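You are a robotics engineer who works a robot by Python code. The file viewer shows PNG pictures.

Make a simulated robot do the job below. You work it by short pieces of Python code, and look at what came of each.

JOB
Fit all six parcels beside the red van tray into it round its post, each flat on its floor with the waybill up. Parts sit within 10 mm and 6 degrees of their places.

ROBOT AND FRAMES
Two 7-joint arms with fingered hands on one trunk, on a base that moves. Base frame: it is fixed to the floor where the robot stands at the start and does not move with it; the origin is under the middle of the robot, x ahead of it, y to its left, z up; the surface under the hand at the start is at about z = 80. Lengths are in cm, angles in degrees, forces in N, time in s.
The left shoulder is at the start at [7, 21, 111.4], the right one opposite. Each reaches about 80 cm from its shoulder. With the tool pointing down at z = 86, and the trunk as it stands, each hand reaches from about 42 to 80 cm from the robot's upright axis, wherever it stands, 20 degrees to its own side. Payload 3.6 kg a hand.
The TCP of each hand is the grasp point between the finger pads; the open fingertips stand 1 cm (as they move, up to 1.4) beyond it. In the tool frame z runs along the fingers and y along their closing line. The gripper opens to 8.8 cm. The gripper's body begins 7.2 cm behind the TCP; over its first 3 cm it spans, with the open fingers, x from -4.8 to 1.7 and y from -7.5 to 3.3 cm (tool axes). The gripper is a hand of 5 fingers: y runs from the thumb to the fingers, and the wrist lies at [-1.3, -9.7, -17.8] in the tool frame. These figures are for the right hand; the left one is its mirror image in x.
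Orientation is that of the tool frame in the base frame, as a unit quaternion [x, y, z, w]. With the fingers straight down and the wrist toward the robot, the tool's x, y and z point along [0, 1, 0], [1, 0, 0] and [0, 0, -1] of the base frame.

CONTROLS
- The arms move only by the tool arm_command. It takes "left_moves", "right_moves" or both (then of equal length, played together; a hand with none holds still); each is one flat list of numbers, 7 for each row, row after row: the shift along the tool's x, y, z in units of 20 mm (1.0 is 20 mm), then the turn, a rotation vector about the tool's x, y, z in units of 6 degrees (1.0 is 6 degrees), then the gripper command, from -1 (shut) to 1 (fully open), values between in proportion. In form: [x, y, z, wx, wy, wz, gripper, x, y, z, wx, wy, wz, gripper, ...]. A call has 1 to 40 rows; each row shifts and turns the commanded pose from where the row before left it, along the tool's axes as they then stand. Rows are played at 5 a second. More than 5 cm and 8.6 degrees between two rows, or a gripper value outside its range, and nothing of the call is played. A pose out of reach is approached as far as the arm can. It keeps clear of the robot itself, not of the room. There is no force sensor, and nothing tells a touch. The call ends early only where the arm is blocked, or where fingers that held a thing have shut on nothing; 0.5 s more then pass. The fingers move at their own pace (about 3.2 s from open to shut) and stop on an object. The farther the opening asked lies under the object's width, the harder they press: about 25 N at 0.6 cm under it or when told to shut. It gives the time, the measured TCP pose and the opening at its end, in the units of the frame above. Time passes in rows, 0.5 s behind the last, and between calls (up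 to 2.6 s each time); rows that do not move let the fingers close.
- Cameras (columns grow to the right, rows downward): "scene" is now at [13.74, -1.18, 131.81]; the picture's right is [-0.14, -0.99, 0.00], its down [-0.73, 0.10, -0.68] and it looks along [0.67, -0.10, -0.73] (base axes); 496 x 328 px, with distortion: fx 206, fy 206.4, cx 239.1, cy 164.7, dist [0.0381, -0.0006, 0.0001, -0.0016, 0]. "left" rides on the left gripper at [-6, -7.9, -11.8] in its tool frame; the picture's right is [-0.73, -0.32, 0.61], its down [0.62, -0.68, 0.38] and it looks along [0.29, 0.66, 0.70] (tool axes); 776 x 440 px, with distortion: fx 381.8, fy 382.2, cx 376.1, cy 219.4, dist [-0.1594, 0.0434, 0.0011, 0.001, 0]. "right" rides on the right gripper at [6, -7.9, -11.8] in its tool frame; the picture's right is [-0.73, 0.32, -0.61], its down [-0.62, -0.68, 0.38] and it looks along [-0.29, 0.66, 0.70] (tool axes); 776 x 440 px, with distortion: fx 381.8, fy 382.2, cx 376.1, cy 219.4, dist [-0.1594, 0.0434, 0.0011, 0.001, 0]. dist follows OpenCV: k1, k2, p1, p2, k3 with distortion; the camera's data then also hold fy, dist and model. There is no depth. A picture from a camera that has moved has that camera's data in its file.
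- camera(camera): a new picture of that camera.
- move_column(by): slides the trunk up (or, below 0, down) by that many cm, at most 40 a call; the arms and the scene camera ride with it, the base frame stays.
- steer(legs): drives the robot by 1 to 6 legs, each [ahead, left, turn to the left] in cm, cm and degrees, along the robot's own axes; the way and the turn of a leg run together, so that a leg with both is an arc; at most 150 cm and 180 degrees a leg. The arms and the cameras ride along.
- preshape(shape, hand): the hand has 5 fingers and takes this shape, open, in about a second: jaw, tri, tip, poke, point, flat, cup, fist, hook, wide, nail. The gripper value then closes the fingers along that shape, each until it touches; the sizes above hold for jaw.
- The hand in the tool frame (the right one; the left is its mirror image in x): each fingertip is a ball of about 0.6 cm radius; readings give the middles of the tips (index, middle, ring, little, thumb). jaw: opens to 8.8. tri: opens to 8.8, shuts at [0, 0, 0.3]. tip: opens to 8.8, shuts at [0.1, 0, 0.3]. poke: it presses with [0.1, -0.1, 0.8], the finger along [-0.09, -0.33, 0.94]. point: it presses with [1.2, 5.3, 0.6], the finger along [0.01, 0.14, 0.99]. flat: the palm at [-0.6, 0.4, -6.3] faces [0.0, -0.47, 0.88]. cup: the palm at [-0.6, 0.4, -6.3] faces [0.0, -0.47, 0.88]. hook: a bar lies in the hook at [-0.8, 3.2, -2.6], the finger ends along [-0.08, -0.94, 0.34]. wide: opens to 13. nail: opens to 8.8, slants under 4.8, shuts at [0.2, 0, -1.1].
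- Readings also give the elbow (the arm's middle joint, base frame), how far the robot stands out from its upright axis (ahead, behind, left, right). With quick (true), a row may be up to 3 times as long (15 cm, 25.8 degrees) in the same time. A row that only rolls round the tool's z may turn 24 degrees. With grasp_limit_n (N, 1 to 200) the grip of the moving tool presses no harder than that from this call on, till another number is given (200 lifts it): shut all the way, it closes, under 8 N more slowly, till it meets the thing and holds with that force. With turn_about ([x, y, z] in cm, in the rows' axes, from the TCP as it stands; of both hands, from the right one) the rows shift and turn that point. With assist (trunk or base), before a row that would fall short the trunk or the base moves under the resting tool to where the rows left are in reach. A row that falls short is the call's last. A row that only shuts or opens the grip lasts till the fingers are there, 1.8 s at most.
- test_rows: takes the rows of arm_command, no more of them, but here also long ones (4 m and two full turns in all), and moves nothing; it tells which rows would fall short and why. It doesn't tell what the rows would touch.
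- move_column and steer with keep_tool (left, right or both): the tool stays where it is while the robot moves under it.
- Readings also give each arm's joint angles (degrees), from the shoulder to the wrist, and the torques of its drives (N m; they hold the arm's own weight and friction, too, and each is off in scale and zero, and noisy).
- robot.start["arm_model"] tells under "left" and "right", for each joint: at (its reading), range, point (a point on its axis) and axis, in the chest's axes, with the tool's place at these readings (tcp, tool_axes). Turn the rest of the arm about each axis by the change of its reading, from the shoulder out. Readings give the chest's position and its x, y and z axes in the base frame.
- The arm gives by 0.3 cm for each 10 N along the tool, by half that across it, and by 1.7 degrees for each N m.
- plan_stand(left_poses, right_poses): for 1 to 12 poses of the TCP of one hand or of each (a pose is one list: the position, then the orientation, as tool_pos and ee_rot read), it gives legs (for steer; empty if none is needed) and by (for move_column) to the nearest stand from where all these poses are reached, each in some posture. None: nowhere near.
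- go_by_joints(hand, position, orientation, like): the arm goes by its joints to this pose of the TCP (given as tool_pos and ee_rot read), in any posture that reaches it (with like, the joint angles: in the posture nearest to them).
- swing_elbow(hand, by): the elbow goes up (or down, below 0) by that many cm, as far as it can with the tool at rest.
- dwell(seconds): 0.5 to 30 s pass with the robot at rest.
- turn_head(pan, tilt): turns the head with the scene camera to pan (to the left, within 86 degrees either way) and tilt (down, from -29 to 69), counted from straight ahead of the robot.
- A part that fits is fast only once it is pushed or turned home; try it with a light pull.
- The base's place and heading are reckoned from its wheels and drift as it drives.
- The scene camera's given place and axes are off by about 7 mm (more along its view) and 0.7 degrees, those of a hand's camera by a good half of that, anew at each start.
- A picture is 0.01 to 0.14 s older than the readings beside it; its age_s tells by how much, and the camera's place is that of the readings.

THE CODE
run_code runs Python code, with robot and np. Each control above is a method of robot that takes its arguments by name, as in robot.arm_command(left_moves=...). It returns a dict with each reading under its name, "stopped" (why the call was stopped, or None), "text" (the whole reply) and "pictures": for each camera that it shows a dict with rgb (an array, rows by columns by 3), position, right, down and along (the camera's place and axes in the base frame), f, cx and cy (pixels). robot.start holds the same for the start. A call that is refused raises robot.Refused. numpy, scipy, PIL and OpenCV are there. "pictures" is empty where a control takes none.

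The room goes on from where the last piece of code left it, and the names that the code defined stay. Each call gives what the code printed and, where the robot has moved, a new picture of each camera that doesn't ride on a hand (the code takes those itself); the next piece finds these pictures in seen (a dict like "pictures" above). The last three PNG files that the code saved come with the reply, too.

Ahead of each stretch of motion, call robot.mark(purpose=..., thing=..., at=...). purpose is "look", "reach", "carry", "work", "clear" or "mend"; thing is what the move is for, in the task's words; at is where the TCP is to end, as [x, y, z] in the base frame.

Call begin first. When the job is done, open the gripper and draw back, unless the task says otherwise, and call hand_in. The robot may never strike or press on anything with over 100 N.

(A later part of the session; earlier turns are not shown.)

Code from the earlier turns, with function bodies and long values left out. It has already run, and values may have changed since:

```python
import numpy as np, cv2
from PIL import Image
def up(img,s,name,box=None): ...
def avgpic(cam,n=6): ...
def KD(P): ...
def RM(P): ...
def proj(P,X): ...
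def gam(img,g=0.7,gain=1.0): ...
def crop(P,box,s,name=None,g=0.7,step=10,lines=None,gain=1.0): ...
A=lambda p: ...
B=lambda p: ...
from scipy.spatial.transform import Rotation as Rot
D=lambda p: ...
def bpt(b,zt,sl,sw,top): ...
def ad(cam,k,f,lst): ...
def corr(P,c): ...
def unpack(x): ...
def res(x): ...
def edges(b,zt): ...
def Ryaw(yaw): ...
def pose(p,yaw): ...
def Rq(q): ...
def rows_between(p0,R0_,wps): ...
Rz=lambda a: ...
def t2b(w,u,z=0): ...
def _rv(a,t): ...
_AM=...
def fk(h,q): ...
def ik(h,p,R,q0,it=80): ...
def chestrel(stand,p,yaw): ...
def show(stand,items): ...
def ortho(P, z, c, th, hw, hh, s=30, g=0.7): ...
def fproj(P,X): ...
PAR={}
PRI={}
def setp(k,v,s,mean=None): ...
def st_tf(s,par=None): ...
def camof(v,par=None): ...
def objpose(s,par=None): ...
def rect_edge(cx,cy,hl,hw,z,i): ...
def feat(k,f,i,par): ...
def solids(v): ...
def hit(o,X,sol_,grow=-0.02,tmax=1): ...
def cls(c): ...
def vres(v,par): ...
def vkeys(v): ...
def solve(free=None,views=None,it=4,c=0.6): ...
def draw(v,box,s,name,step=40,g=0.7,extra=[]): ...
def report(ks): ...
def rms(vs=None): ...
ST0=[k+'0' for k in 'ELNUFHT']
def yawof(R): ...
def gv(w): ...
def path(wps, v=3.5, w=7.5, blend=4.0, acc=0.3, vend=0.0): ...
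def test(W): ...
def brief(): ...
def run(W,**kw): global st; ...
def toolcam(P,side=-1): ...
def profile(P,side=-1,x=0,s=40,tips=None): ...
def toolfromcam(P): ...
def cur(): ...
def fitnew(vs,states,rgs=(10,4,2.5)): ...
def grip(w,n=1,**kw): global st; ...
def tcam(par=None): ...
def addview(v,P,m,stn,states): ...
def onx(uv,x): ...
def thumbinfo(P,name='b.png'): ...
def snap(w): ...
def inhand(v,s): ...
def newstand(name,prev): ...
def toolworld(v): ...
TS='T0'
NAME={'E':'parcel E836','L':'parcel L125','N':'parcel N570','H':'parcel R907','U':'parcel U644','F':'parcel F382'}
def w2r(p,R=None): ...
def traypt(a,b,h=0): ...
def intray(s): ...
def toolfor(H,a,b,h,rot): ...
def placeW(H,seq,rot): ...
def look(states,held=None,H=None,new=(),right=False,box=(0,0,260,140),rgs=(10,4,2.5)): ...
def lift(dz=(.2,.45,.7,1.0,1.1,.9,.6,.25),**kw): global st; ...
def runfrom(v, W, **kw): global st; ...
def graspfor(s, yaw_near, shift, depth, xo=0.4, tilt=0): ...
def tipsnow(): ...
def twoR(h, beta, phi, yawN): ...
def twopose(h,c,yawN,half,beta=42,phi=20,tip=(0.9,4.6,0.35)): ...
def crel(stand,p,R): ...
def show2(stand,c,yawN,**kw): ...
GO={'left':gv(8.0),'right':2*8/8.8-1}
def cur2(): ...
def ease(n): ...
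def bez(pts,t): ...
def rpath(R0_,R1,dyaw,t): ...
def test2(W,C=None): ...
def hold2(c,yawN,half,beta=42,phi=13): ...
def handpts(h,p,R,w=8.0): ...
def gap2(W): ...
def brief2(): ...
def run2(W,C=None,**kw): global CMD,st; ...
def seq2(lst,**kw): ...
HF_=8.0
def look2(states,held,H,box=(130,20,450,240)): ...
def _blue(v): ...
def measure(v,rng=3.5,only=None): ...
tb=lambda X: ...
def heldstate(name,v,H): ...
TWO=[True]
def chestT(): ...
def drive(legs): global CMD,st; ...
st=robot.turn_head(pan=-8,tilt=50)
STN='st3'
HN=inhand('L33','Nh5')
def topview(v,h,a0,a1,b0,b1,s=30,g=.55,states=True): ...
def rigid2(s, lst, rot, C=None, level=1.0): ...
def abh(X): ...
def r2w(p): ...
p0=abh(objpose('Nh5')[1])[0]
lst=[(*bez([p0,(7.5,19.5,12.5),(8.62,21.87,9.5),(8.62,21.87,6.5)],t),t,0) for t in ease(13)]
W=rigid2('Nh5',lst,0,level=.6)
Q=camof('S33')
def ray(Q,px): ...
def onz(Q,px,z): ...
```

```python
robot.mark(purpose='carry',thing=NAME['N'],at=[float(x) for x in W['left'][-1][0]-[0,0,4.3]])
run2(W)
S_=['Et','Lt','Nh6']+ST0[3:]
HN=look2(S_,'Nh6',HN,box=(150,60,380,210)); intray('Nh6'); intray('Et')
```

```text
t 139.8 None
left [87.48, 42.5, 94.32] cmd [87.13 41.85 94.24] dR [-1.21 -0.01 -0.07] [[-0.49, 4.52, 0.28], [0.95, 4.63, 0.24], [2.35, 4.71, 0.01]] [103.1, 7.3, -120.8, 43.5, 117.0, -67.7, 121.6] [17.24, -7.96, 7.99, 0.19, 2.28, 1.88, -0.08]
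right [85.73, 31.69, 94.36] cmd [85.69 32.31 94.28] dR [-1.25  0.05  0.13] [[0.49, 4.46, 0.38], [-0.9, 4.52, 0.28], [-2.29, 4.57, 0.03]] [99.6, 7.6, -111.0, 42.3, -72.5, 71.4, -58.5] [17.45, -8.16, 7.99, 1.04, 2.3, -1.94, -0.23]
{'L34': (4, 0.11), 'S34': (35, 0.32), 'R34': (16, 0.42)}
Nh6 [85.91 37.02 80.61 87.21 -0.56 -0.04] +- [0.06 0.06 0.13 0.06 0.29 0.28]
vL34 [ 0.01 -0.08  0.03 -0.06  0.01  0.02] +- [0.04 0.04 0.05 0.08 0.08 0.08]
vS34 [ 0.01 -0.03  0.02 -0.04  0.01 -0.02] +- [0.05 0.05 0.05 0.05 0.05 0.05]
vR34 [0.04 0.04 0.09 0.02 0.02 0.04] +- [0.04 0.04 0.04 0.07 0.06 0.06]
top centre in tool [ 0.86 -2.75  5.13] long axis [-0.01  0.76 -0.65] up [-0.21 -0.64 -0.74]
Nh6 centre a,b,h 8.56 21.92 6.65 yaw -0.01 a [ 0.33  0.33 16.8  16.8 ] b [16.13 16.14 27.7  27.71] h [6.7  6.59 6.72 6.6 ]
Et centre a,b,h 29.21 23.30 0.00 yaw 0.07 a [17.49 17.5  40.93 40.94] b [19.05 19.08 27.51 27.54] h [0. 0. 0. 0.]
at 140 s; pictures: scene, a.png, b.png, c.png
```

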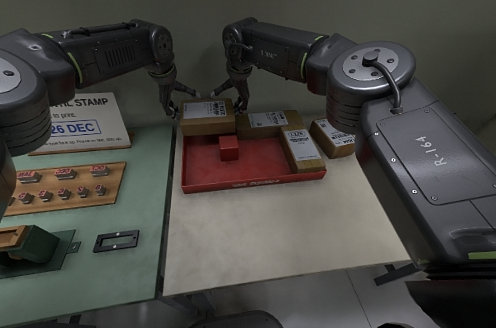

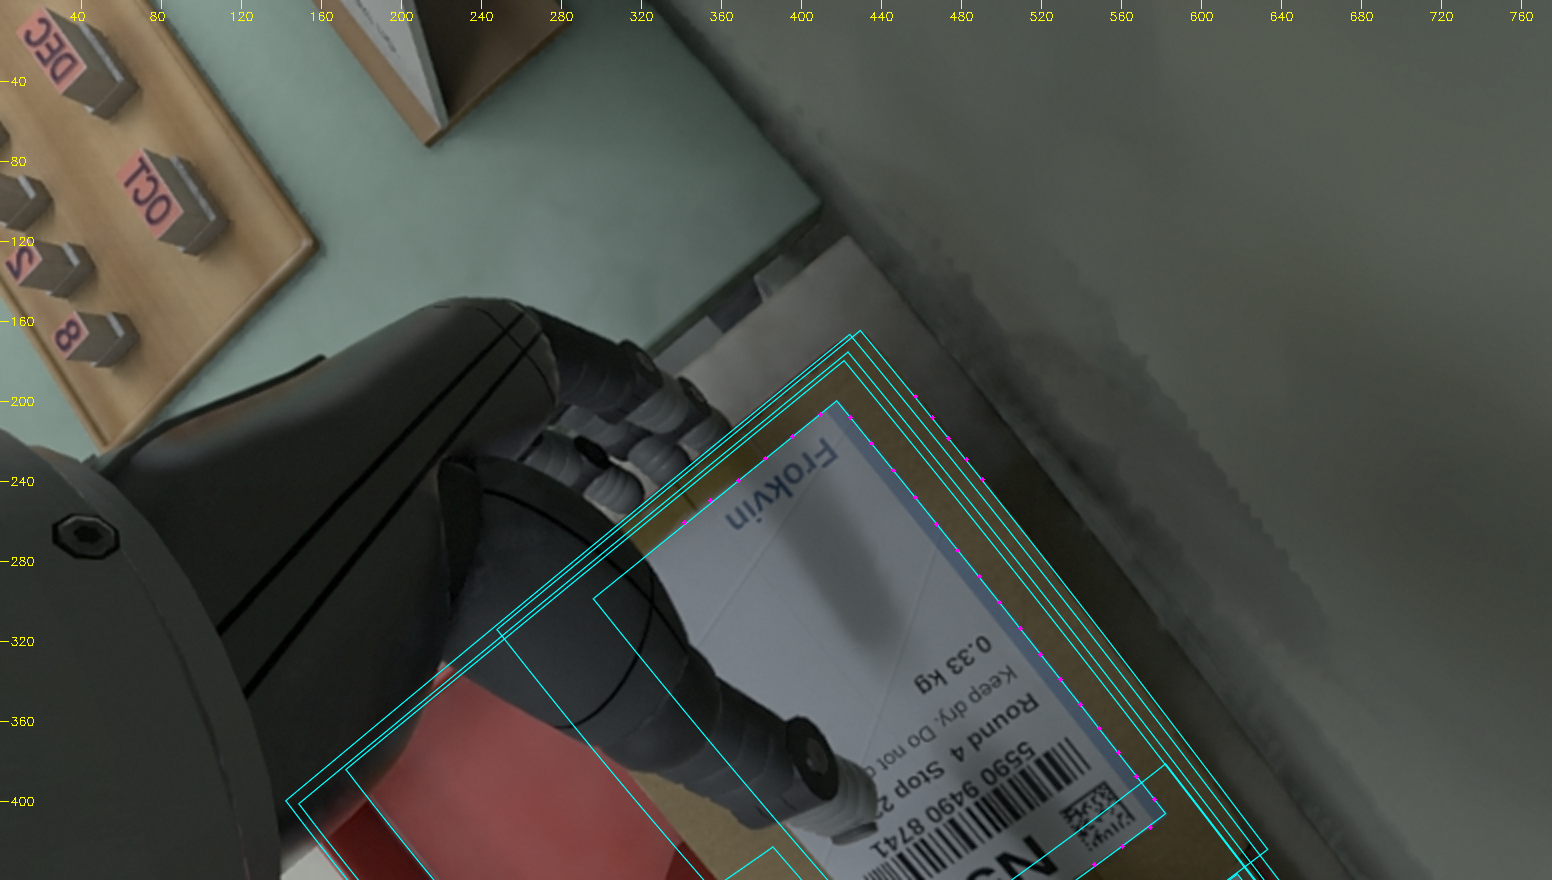

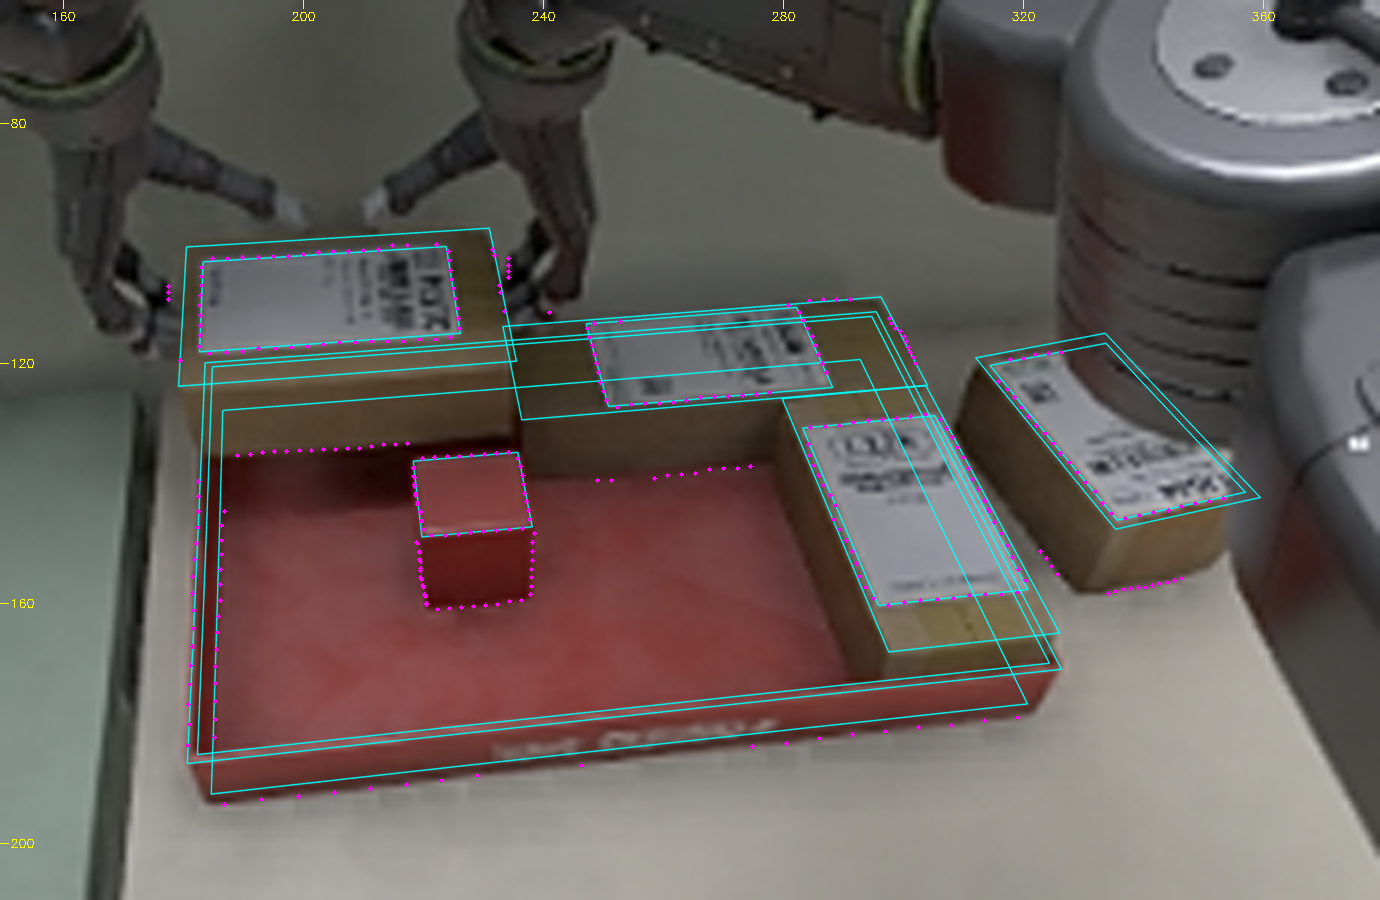

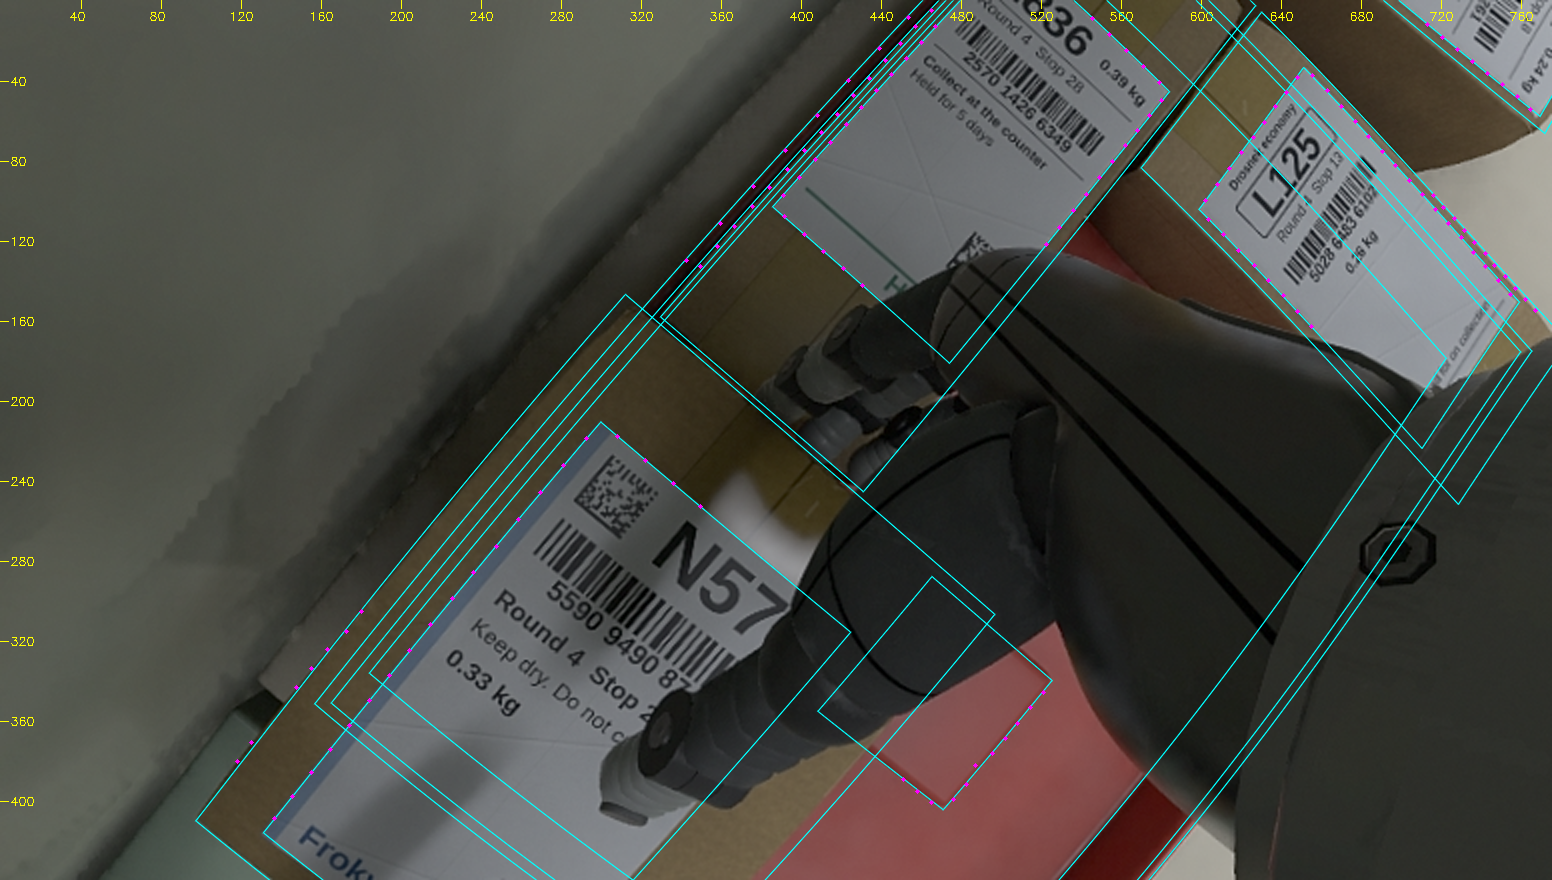

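```python
def tips2():
    r=robot.test_rows(left_moves=[0,0,0,0,0,0,GO['left']],right_moves=[0,0,0,0,0,0,GO['right']])
    return {h:abh(r2w(np.array(r[h+' fingertips at the last pose, as now bent (base frame)']))) for h in GO}
print(tips2())
C=cur2()
for h in C: print(h,abh(r2w(C[h][0]+np.array(st[h+'_fingertips'])@C[h][1].T)))
p,R=toolworld('L34'); print(abh(p+np.array(st['left_fingertips'])@R.T))
print(_AM['left'][5],_AM['right'][5])
```

```text
{'left': array([[ 0.43, 23.32, 10.65],
       [ 0.46, 21.91, 10.35],
       [ 0.2 , 20.45, 10.15],
       [-0.68, 18.98, 11.05],
       [ 7.22, 21.5 , 16.55]]), 'right': array([[16.54, 23.34, 10.65],
       [16.48, 21.91, 10.25],
       [16.8 , 20.54, 10.25],
       [17.77, 18.98, 11.05],
       [ 9.78, 21.31, 16.65]])}
left [[-0.04 23.25 10.74]
 [-0.13 21.85 10.39]
 [-0.32 20.45 10.21]
 [-1.12 18.91 11.22]
 [ 6.84 21.51 16.58]]
right [[17.11 23.54 10.8 ]
 [17.24 22.18 10.54]
 [17.45 20.79 10.39]
 [18.4  19.25 11.22]
 [10.25 21.63 16.71]]
[[-0.12 23.31 10.71]
 [-0.21 21.91 10.36]
 [-0.4  20.51 10.18]
 [-1.19 18.97 11.19]
 [ 6.77 21.57 16.54]]
[[ -66.  170.]
 [ -23.  147.]
 [-147.  147.]
 [   2.  144.]
 [-164.  164.]
 [ -81.   81.]
 [-172.  172.]] [[ -66.  170.]
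 [ -23.  147.]
 [-147.  147.]
 [   2.  144.]
 [-164.  164.]
 [ -81.   81.]
 [-172.  172.]]
at 140 s; pictures: scene
```

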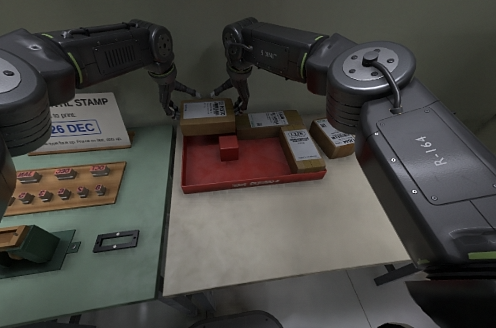

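```python
def rigid2(s,lst,rot,C=None,level=1.0):
    # lst: (a,b,h,frac of the turn, spread, tilt: left hand's end down)
    C=C or CMD; Ro,to=objpose(s); to_r,Ro_r=w2r(to,Ro); Rg=w2r(to,Rz(PAR[TS][2]+rot))[1]
    rv=Rot.from_matrix(Rg@Ro_r.T).as_rotvec()*[level,level,1]; W={h:[] for h in C}
    ax=Ro_r[:,0]*np.sign(Ro_r[:,0]@(C['left'][0]-C['right'][0]))
    for a,b,h,f,sp,tl in lst:
        dR=Rot.from_rotvec(rv*f).as_matrix(); k_=np.cross([0,0,1],dR@ax); dR=Rot.from_rotvec(k_/np.linalg.norm(k_)*np.radians(tl)).as_matrix()@dR
        t=w2r(traypt(a,b,h))[0]; sp=np.ones(2)*sp
        for k,sg,d in(('left',1,sp[0]),('right',-1,sp[1])):
            W[k].append((t+dR@(C[k][0]-to_r+sg*d*ax),dR@C[k][1],GO[k]))
    return W
C6={h:(p.copy(),R.copy()) for h,(p,R) in CMD.items()}; N6=PAR['Nh6'].copy()
lst=[(8.64,21.89,6.4,.5,0,0),(8.7,21.88,5.8,1,0,0),(8.7,21.88,5.0,1,0,0),(8.7,21.88,4.2,1,0,0),(8.71,21.88,3.45,1,0,0.3),(8.73,21.88,2.75,1,0,1.2),(8.75,21.88,2.15,1,0,2.6),(8.77,21.88,1.68,1,0,4),(8.78,21.88,1.42,1,0,4.8)]
W=rigid2('Nh6',lst,0,level=.5)
if test2(W,CMD):
    run2(W)
    S_=['Et','Lt','Nh7']+ST0[3:]; TWO[0]=False
    HN=look2(S_,'Nh7',HN,box=(150,60,380,210)); intray('Nh7'); intray('Et'); print(tips2())
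```

```text
9 ['every row is in reach']
t 142.4 None
left [87.5, 42.87, 89.05] cmd [87.18 42.2  88.58] dR [-1.37  0.    0.26] [[-0.5, 4.26, 0.43], [0.81, 4.22, 0.29], [2.35, 4.71, 0.01]] [96.5, 10.0, -118.4, 44.2, 115.8, -61.0, 120.1] [12.61, -8.49, 6.33, 1.83, 2.17, 1.23, -0.05]
right [85.56, 31.93, 89.64] cmd [85.75 32.7  89.42] dR [-1.33  0.14 -0.12] [[0.54, 4.62, 0.27], [-0.85, 4.69, 0.21], [-2.29, 4.57, 0.03]] [95.2, 3.4, -113.8, 37.5, -75.7, 70.1, -58.8] [15.64, -9.51, 6.84, 2.15, 2.52, -1.74, -0.17]
{'L35': (3, 0.15), 'S35': (32, 0.31), 'R35': (15, 0.32)}
Nh7 [ 86.9   36.63  81.2   82.43 -16.56  -0.02] +- [0.09 0.07 0.12 0.07 0.74 0.5 ]
vL35 [ 0.03  0.02  0.    0.02 -0.02 -0.01] +- [0.04 0.04 0.06 0.08 0.08 0.08]
vS35 [ 0.02 -0.02  0.03 -0.02  0.01  0.  ] +- [0.05 0.05 0.05 0.05 0.04 0.04]
vR35 [-0.06  0.04 -0.06 -0.01  0.04 -0.03] +- [0.03 0.03 0.03 0.06 0.06 0.05]
top centre in tool [ 1.1  -3.09  5.37] long axis [-0.02  0.7  -0.71] up [ 0.07 -0.71 -0.7 ]
Nh7 centre a,b,h 8.80 22.95 1.90 yaw 0.58 a [ 0.51  0.62 16.98 17.09] b [17.32 17.49 28.41 28.58] h [3.54 0.25 3.55 0.25]
Et centre a,b,h 29.21 23.32 0.00 yaw 0.13 a [17.48 17.5  40.93 40.95] b [19.06 19.11 27.53 27.58] h [0. 0. 0. 0.]
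{'left': array([[ 0.64, 23.28,  4.87],
       [ 0.65, 21.96,  4.67],
       [ 0.09, 20.45,  4.17],
       [-0.78, 18.99,  5.07],
       [ 6.59, 21.62, 11.27]]), 'right': array([[16.44, 23.34,  6.07],
       [16.57, 21.95,  5.67],
       [16.69, 20.55,  5.67],
       [17.55, 19.07,  6.67],
       [ 9.15, 21.44, 11.47]])}
at 142 s; pictures: scene, a.png, b.png, c.png
```

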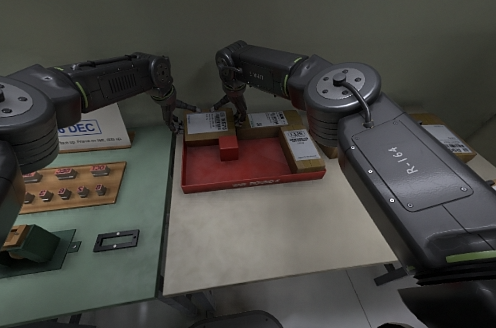

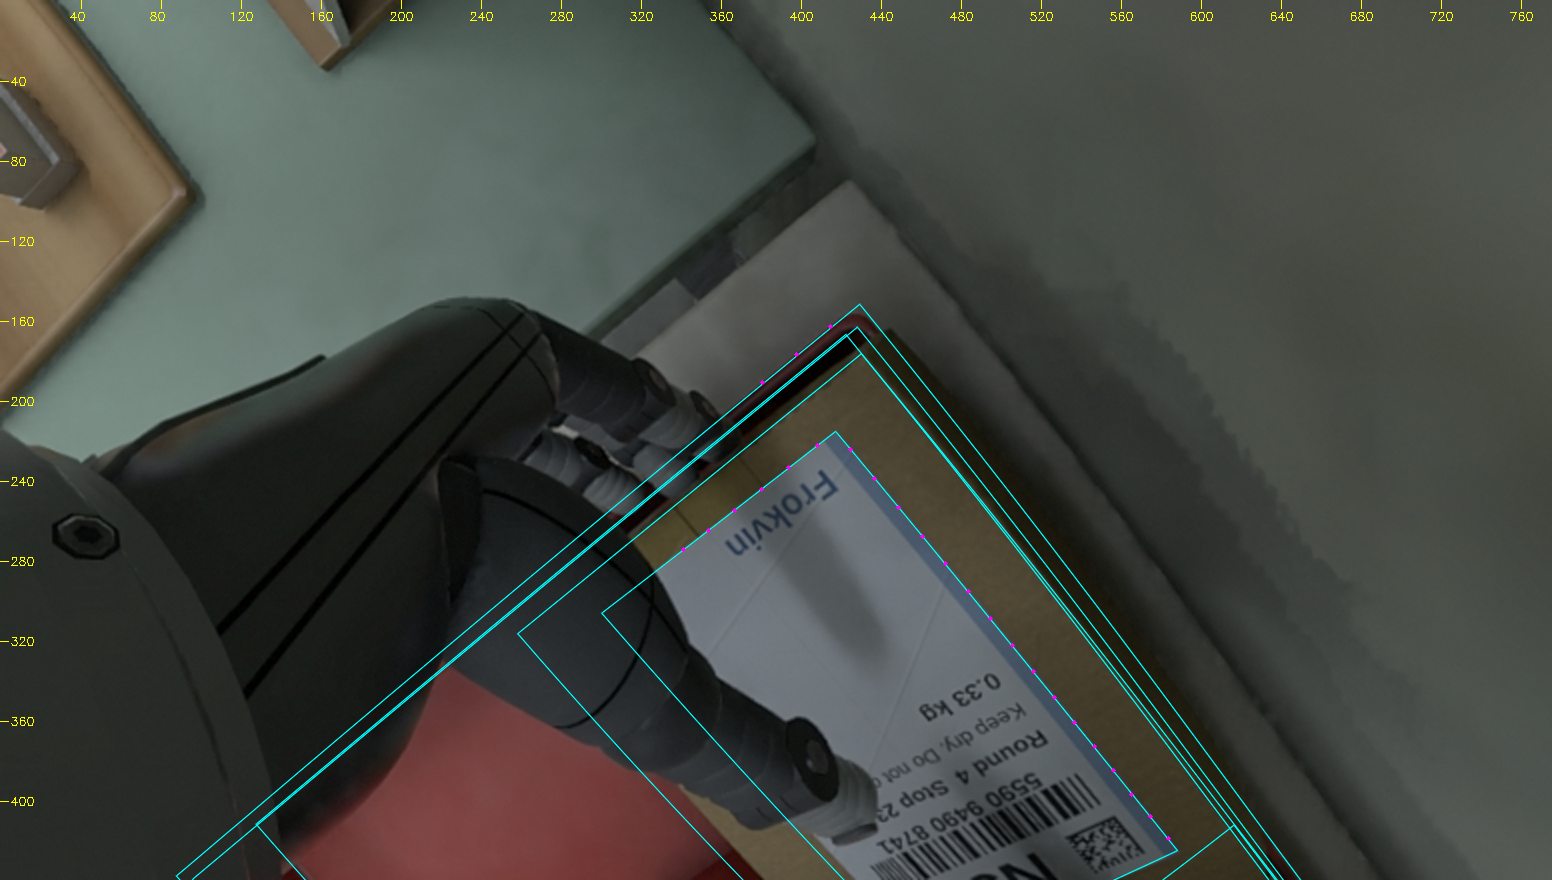

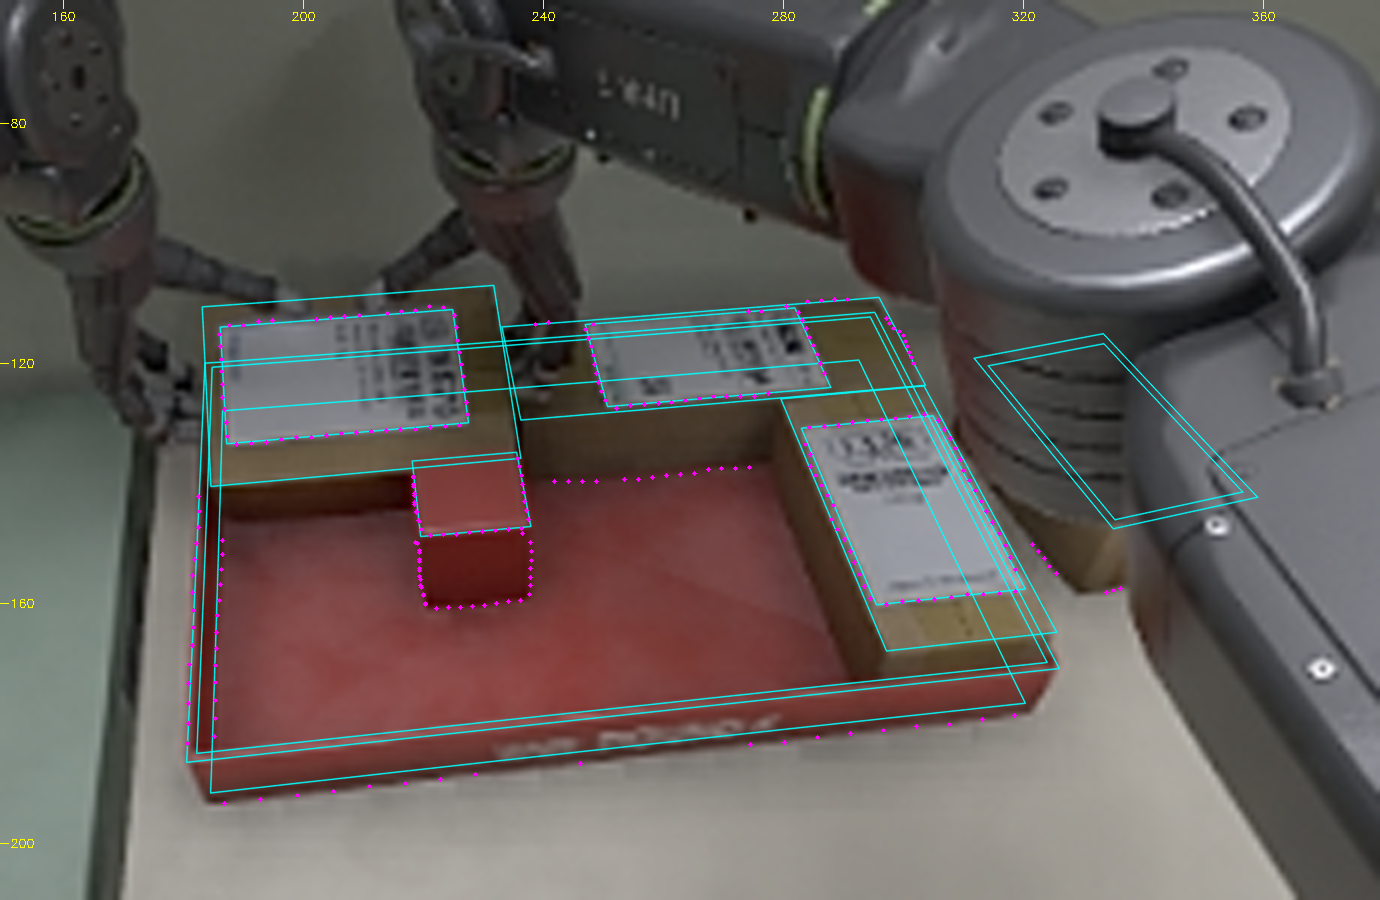

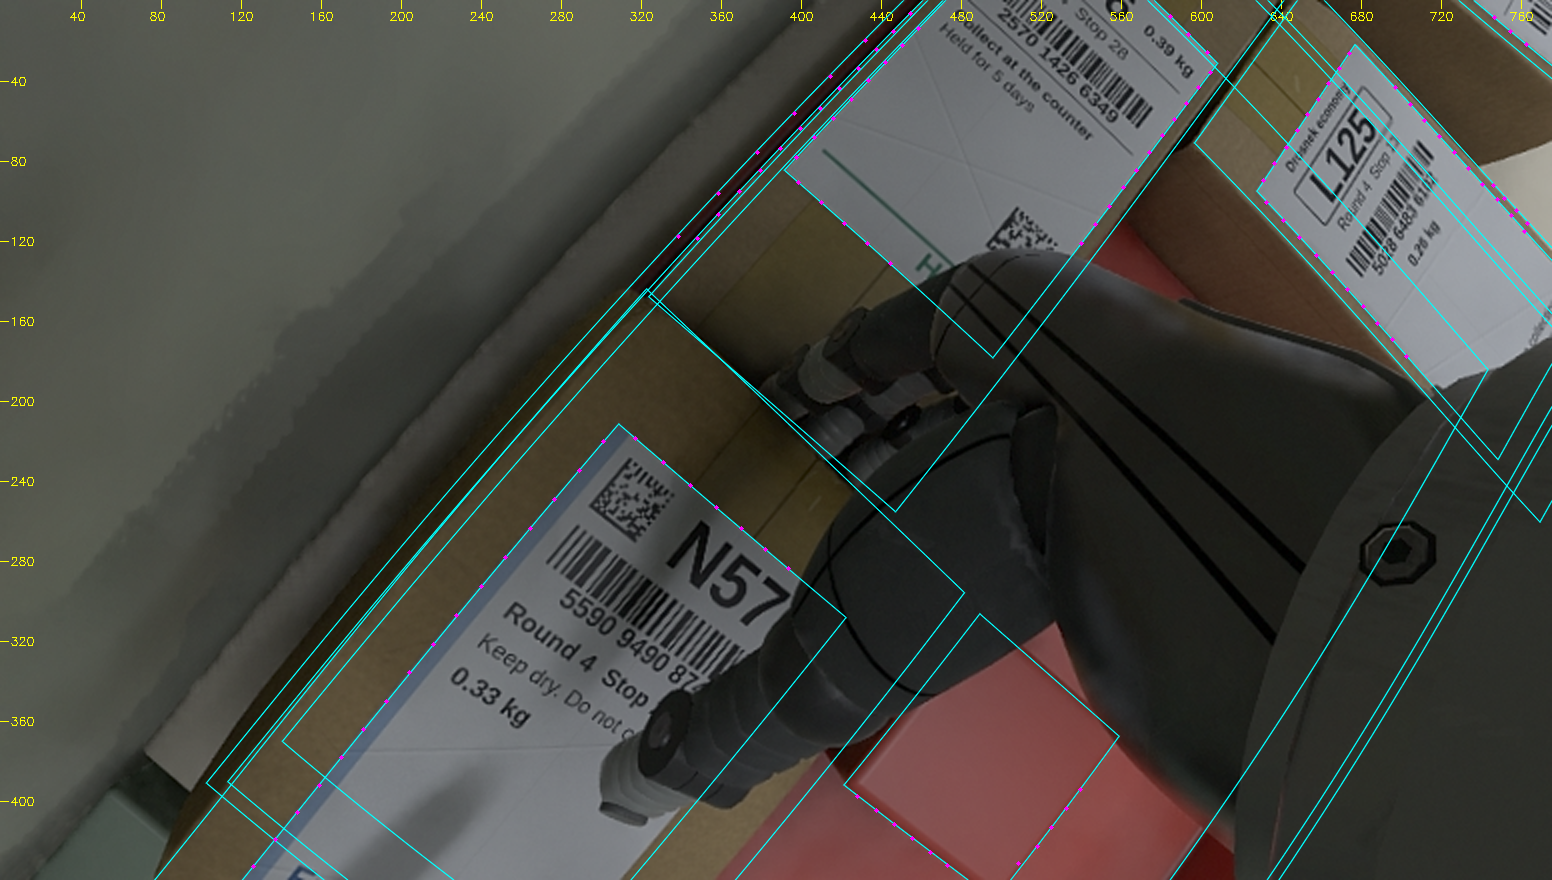

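```python
for k in ['Nh3','Nh4','Nh5','Nh6']:
    if k in PRI:
        print(k,PRI[k]); PRI[k][1][4:6]=8
solve(it=4)
for k in ['Nh3','Nh4','Nh5','Nh6','Nh7']:
    if k in PAR: report([k]); intray(k)
report(['sN','sT','sE']); print([k for k in PAR if not k.startswith('v')])
Image.fromarray(np.hstack([topview('L35',3.35,-3,9,22,32,s=60,g=.45),topview('R35',3.35,13,27,22,32,s=60,g=.45)])).save('a.png')
```

```text
Nh3 (array([ 61.2 , -17.08, -13.21,  82.1 ,   0.08,  -0.49]), array([1., 1., 4., 1., 4., 4.]))
Nh4 (array([ 60.88, -24.57,  56.65,  93.97,  -0.11,  -0.57]), array([1.  , 1.  , 4.  , 1.  , 0.35, 0.35]))
Nh5 (array([73.3 , 45.3 , 79.8 , 94.05, -0.02, -0.8 ]), array([1.  , 1.  , 4.  , 1.  , 0.35, 0.35]))
Nh6 (array([85.85, 36.91, 80.81, 87.17, -0.03, -0.17]), array([1.  , 1.  , 4.  , 1.  , 0.35, 0.35]))
Nh3 [ 60.97 -17.12 -13.24  81.83  -1.09   1.78] +- [0.04 0.06 0.12 0.05 0.55 0.26]
Nh3 centre a,b,h 66.06 6.13 1.30 yaw -93.86 a [59.73 60.85 71.27 72.38] b [-2.47 -1.69 13.95 14.73] h [1.67 1.45 1.16 0.94]
Nh4 [ 60.56 -24.74  55.63  94.06  -0.08  -0.76] +- [0.05 0.04 0.11 0.04 0.32 0.26]
Nh4 centre a,b,h 73.64 6.97 13.53 yaw -25.00 a [63.73 68.62 78.66 83.54] b [-1.75  5.21  8.73 15.69] h [13.43 13.41 13.65 13.63]
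Nh5 [73.31 45.1  79.73 94.08 -2.19  0.  ] +- [0.07 0.06 0.11 0.05 0.39 0.29]
Nh5 centre a,b,h 2.66 8.17 13.55 yaw -0.89 a [-5.67 -5.49 10.8  10.98] b [ 2.27  2.52 13.82 14.08] h [13.78 13.33 13.78 13.33]
Nh6 [86.07 37.01 80.59 87.15 -2.18 -0.07] +- [0.07 0.06 0.13 0.06 0.47 0.42]
Nh6 centre a,b,h 8.56 22.08 6.62 yaw -0.04 a [ 0.32  0.33 16.79 16.8 ] b [16.3  16.31 27.85 27.86] h [6.83 6.39 6.85 6.41]
Nh7 [ 86.9   36.63  81.19  82.42 -16.55  -0.03] +- [0.09 0.07 0.12 0.07 0.75 0.5 ]
Nh7 centre a,b,h 8.80 22.96 1.89 yaw 0.57 a [ 0.51  0.62 16.98 17.09] b [17.33 17.5  28.42 28.58] h [3.53 0.24 3.54 0.25]
sN [16.47 11.56  4.85  0.81 -0.53] +- [0.03 0.02 0.01 0.02 0.01]
sT [41.6  28.72  3.76  0.43  0.42  6.46  1.04  5.59  6.09] +- [0.04 0.03 0.02 0.02 0.01 0.01 0.02 0.01 0.02]
sE [23.45  8.47  5.02  0.22 -0.07] +- [0.03 0.02 0.01 0.01 0.01]
['zt', 'lab', 'cscene', 'iscene', 'cleft', 'ileft', 'cright', 'iright', 'sE', 'E0', 'sL', 'L0', 'sN', 'N0', 'sU', 'U0', 'sF', 'F0', 'sH', 'H0', 'sT', 'T0', 'st0', 'E1', 'E2', 'E3', 'E4', 'E5', 'E6', 'Eh1', 'st1', 'Eh2', 'Eh3', 'Eh4', 'Et', 'L1', 'Lh1', 'Lh2', 'Lh3', 'st2', 'Lt', 'N1', 'Nh1', 'N2', 'N3', 'N4', 'N5', 'Nh2', 'N6', 'N7', 'Nh3', 'Nh4', 'st3', 'Nh5', 'Nh6', 'Nh7']
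at 142 s; pictures: a.png
```

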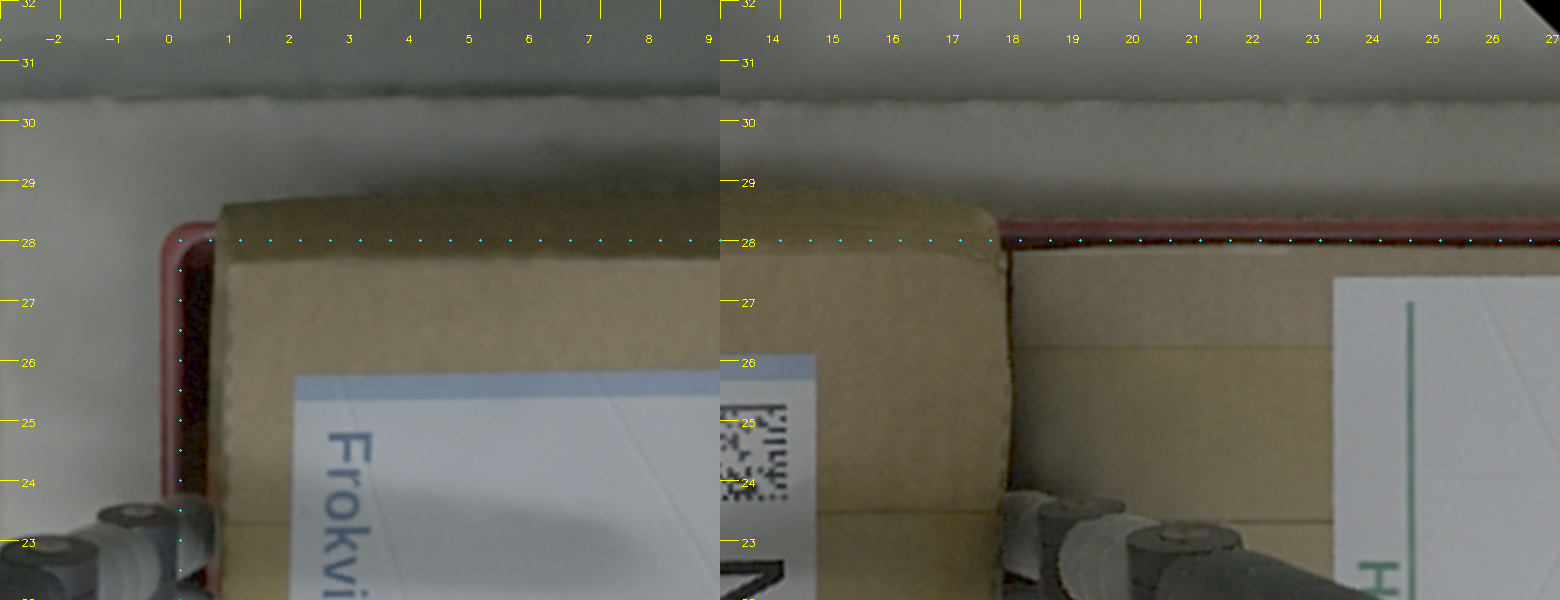

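```python
def shift2(lst,C=None):
    # lst: (da,db,dh[,spread left,spread right]) in tray axes, from the commanded poses
    C=C or CMD; o=w2r(traypt(0,0,0))[0]; W={h:[] for h in C}; ax=C['left'][0]-C['right'][0]; ax[2]=0; ax/=np.linalg.norm(ax)
    for d in lst:
        v=w2r(traypt(*d[:3]))[0]-o; sp=d[3:] if len(d)>3 else (0,0)
        W['left'].append((C['left'][0]+v+sp[0]*ax,C['left'][1],GO['left'])); W['right'].append((C['right'][0]+v-sp[1]*ax,C['right'][1],GO['right']))
    return W
lst=[(0,0,.5),(-.05,0,1.5),(-.1,-.15,2.8),(-.1,-.5,4.1),(-.1,-.85,5.2),(-.1,-1.25,6.0),(-.1,-1.85,6.35),(-.1,-2.45,6.25),(-.1,-2.65,5.8),(-.1,-2.45,5.3),(-.1,-2.1,4.8),(-.1,-1.75,4.3),(-.1,-1.5,3.9),(-.1,-1.4,3.7)]
W=shift2(lst)
robot.mark(purpose='mend',thing=NAME['N'],at=[float(x) for x in W['left'][-1][0]])
if test2(W,CMD):
    run2(W)
    # first guess: levelled about the fingertips
    Rr,tr,Rt,pt=HN; axl=Rr[:,0]; piv=np.array([0.3,4.3,0.3]); dR=Rot.from_rotvec(axl*np.radians(14)).as_matrix(); Hg=(dR@Rr,piv+dR@(tr-piv),Rt,pt)
    S_=['Et','Lt','Nh8']+ST0[3:]
    HN=look2(S_,'Nh8',Hg,box=(150,60,380,210)); intray('Nh8'); print(tips2())
```

```text
14 ['every row is in reach']
t 145.8 None
left [86.07, 43.06, 92.29] cmd [85.82 42.53 92.28] dR [-1.01  0.07 -0.05] [[-0.42, 4.6, 0.35], [0.92, 4.54, 0.3], [2.29, 4.59, -0.02]] [101.2, 14.5, -116.4, 53.9, 113.2, -62.8, 125.4] [17.3, -7.57, 8.48, 0.31, 1.91, 2.02, -0.02]
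right [84.38, 32.35, 93.2] cmd [84.38 33.02 93.12] dR [-0.98 -0.18  0.03] [[0.48, 4.74, 0.22], [-0.85, 4.69, 0.21], [-2.29, 4.57, 0.03]] [101.1, 6.7, -115.0, 46.6, -73.6, 71.6, -54.7] [15.92, -6.93, 7.41, 0.64, 1.92, -1.84, -0.17]
{'L36': (8, 0.14), 'S36': (33, 0.29), 'R36': (19, 0.26)}
Nh8 [84.04 37.17 81.09 85.79  8.52  3.29] +- [0.06 0.06 0.12 0.05 0.44 0.37]
vL36 [ 0.    0.02  0.04  0.02  0.01 -0.04] +- [0.04 0.04 0.05 0.08 0.08 0.08]
vS36 [ 0.01 -0.01  0.01 -0.04  0.   -0.02] +- [0.05 0.05 0.04 0.05 0.05 0.05]
vR36 [ 0.04  0.02 -0.03  0.04 -0.04 -0.06] +- [0.03 0.03 0.03 0.06 0.05 0.04]
top centre in tool [ 0.46 -2.79  5.19] long axis [-0.01  0.74 -0.68] up [-0.35 -0.64 -0.69]
Nh8 centre a,b,h 8.73 20.03 5.26 yaw 0.48 a [ 0.49  0.53 16.93 16.98] b [14.21 14.42 25.64 25.85] h [4.88 6.59 3.93 5.64]
{'left': array([[ 0.27, 21.9 ,  8.37],
       [ 0.38, 20.6 ,  8.17],
       [ 0.12, 19.14,  7.97],
       [-0.86, 17.66,  8.77],
       [ 6.53, 20.19, 14.97]]), 'right': array([[16.48, 21.93,  9.67],
       [16.49, 20.61,  9.37],
       [16.64, 19.12,  9.37],
       [17.49, 17.63, 10.37],
       [ 9.  , 19.99, 15.17]])}
at 146 s; pictures: scene, a.png, b.png, c.png
```

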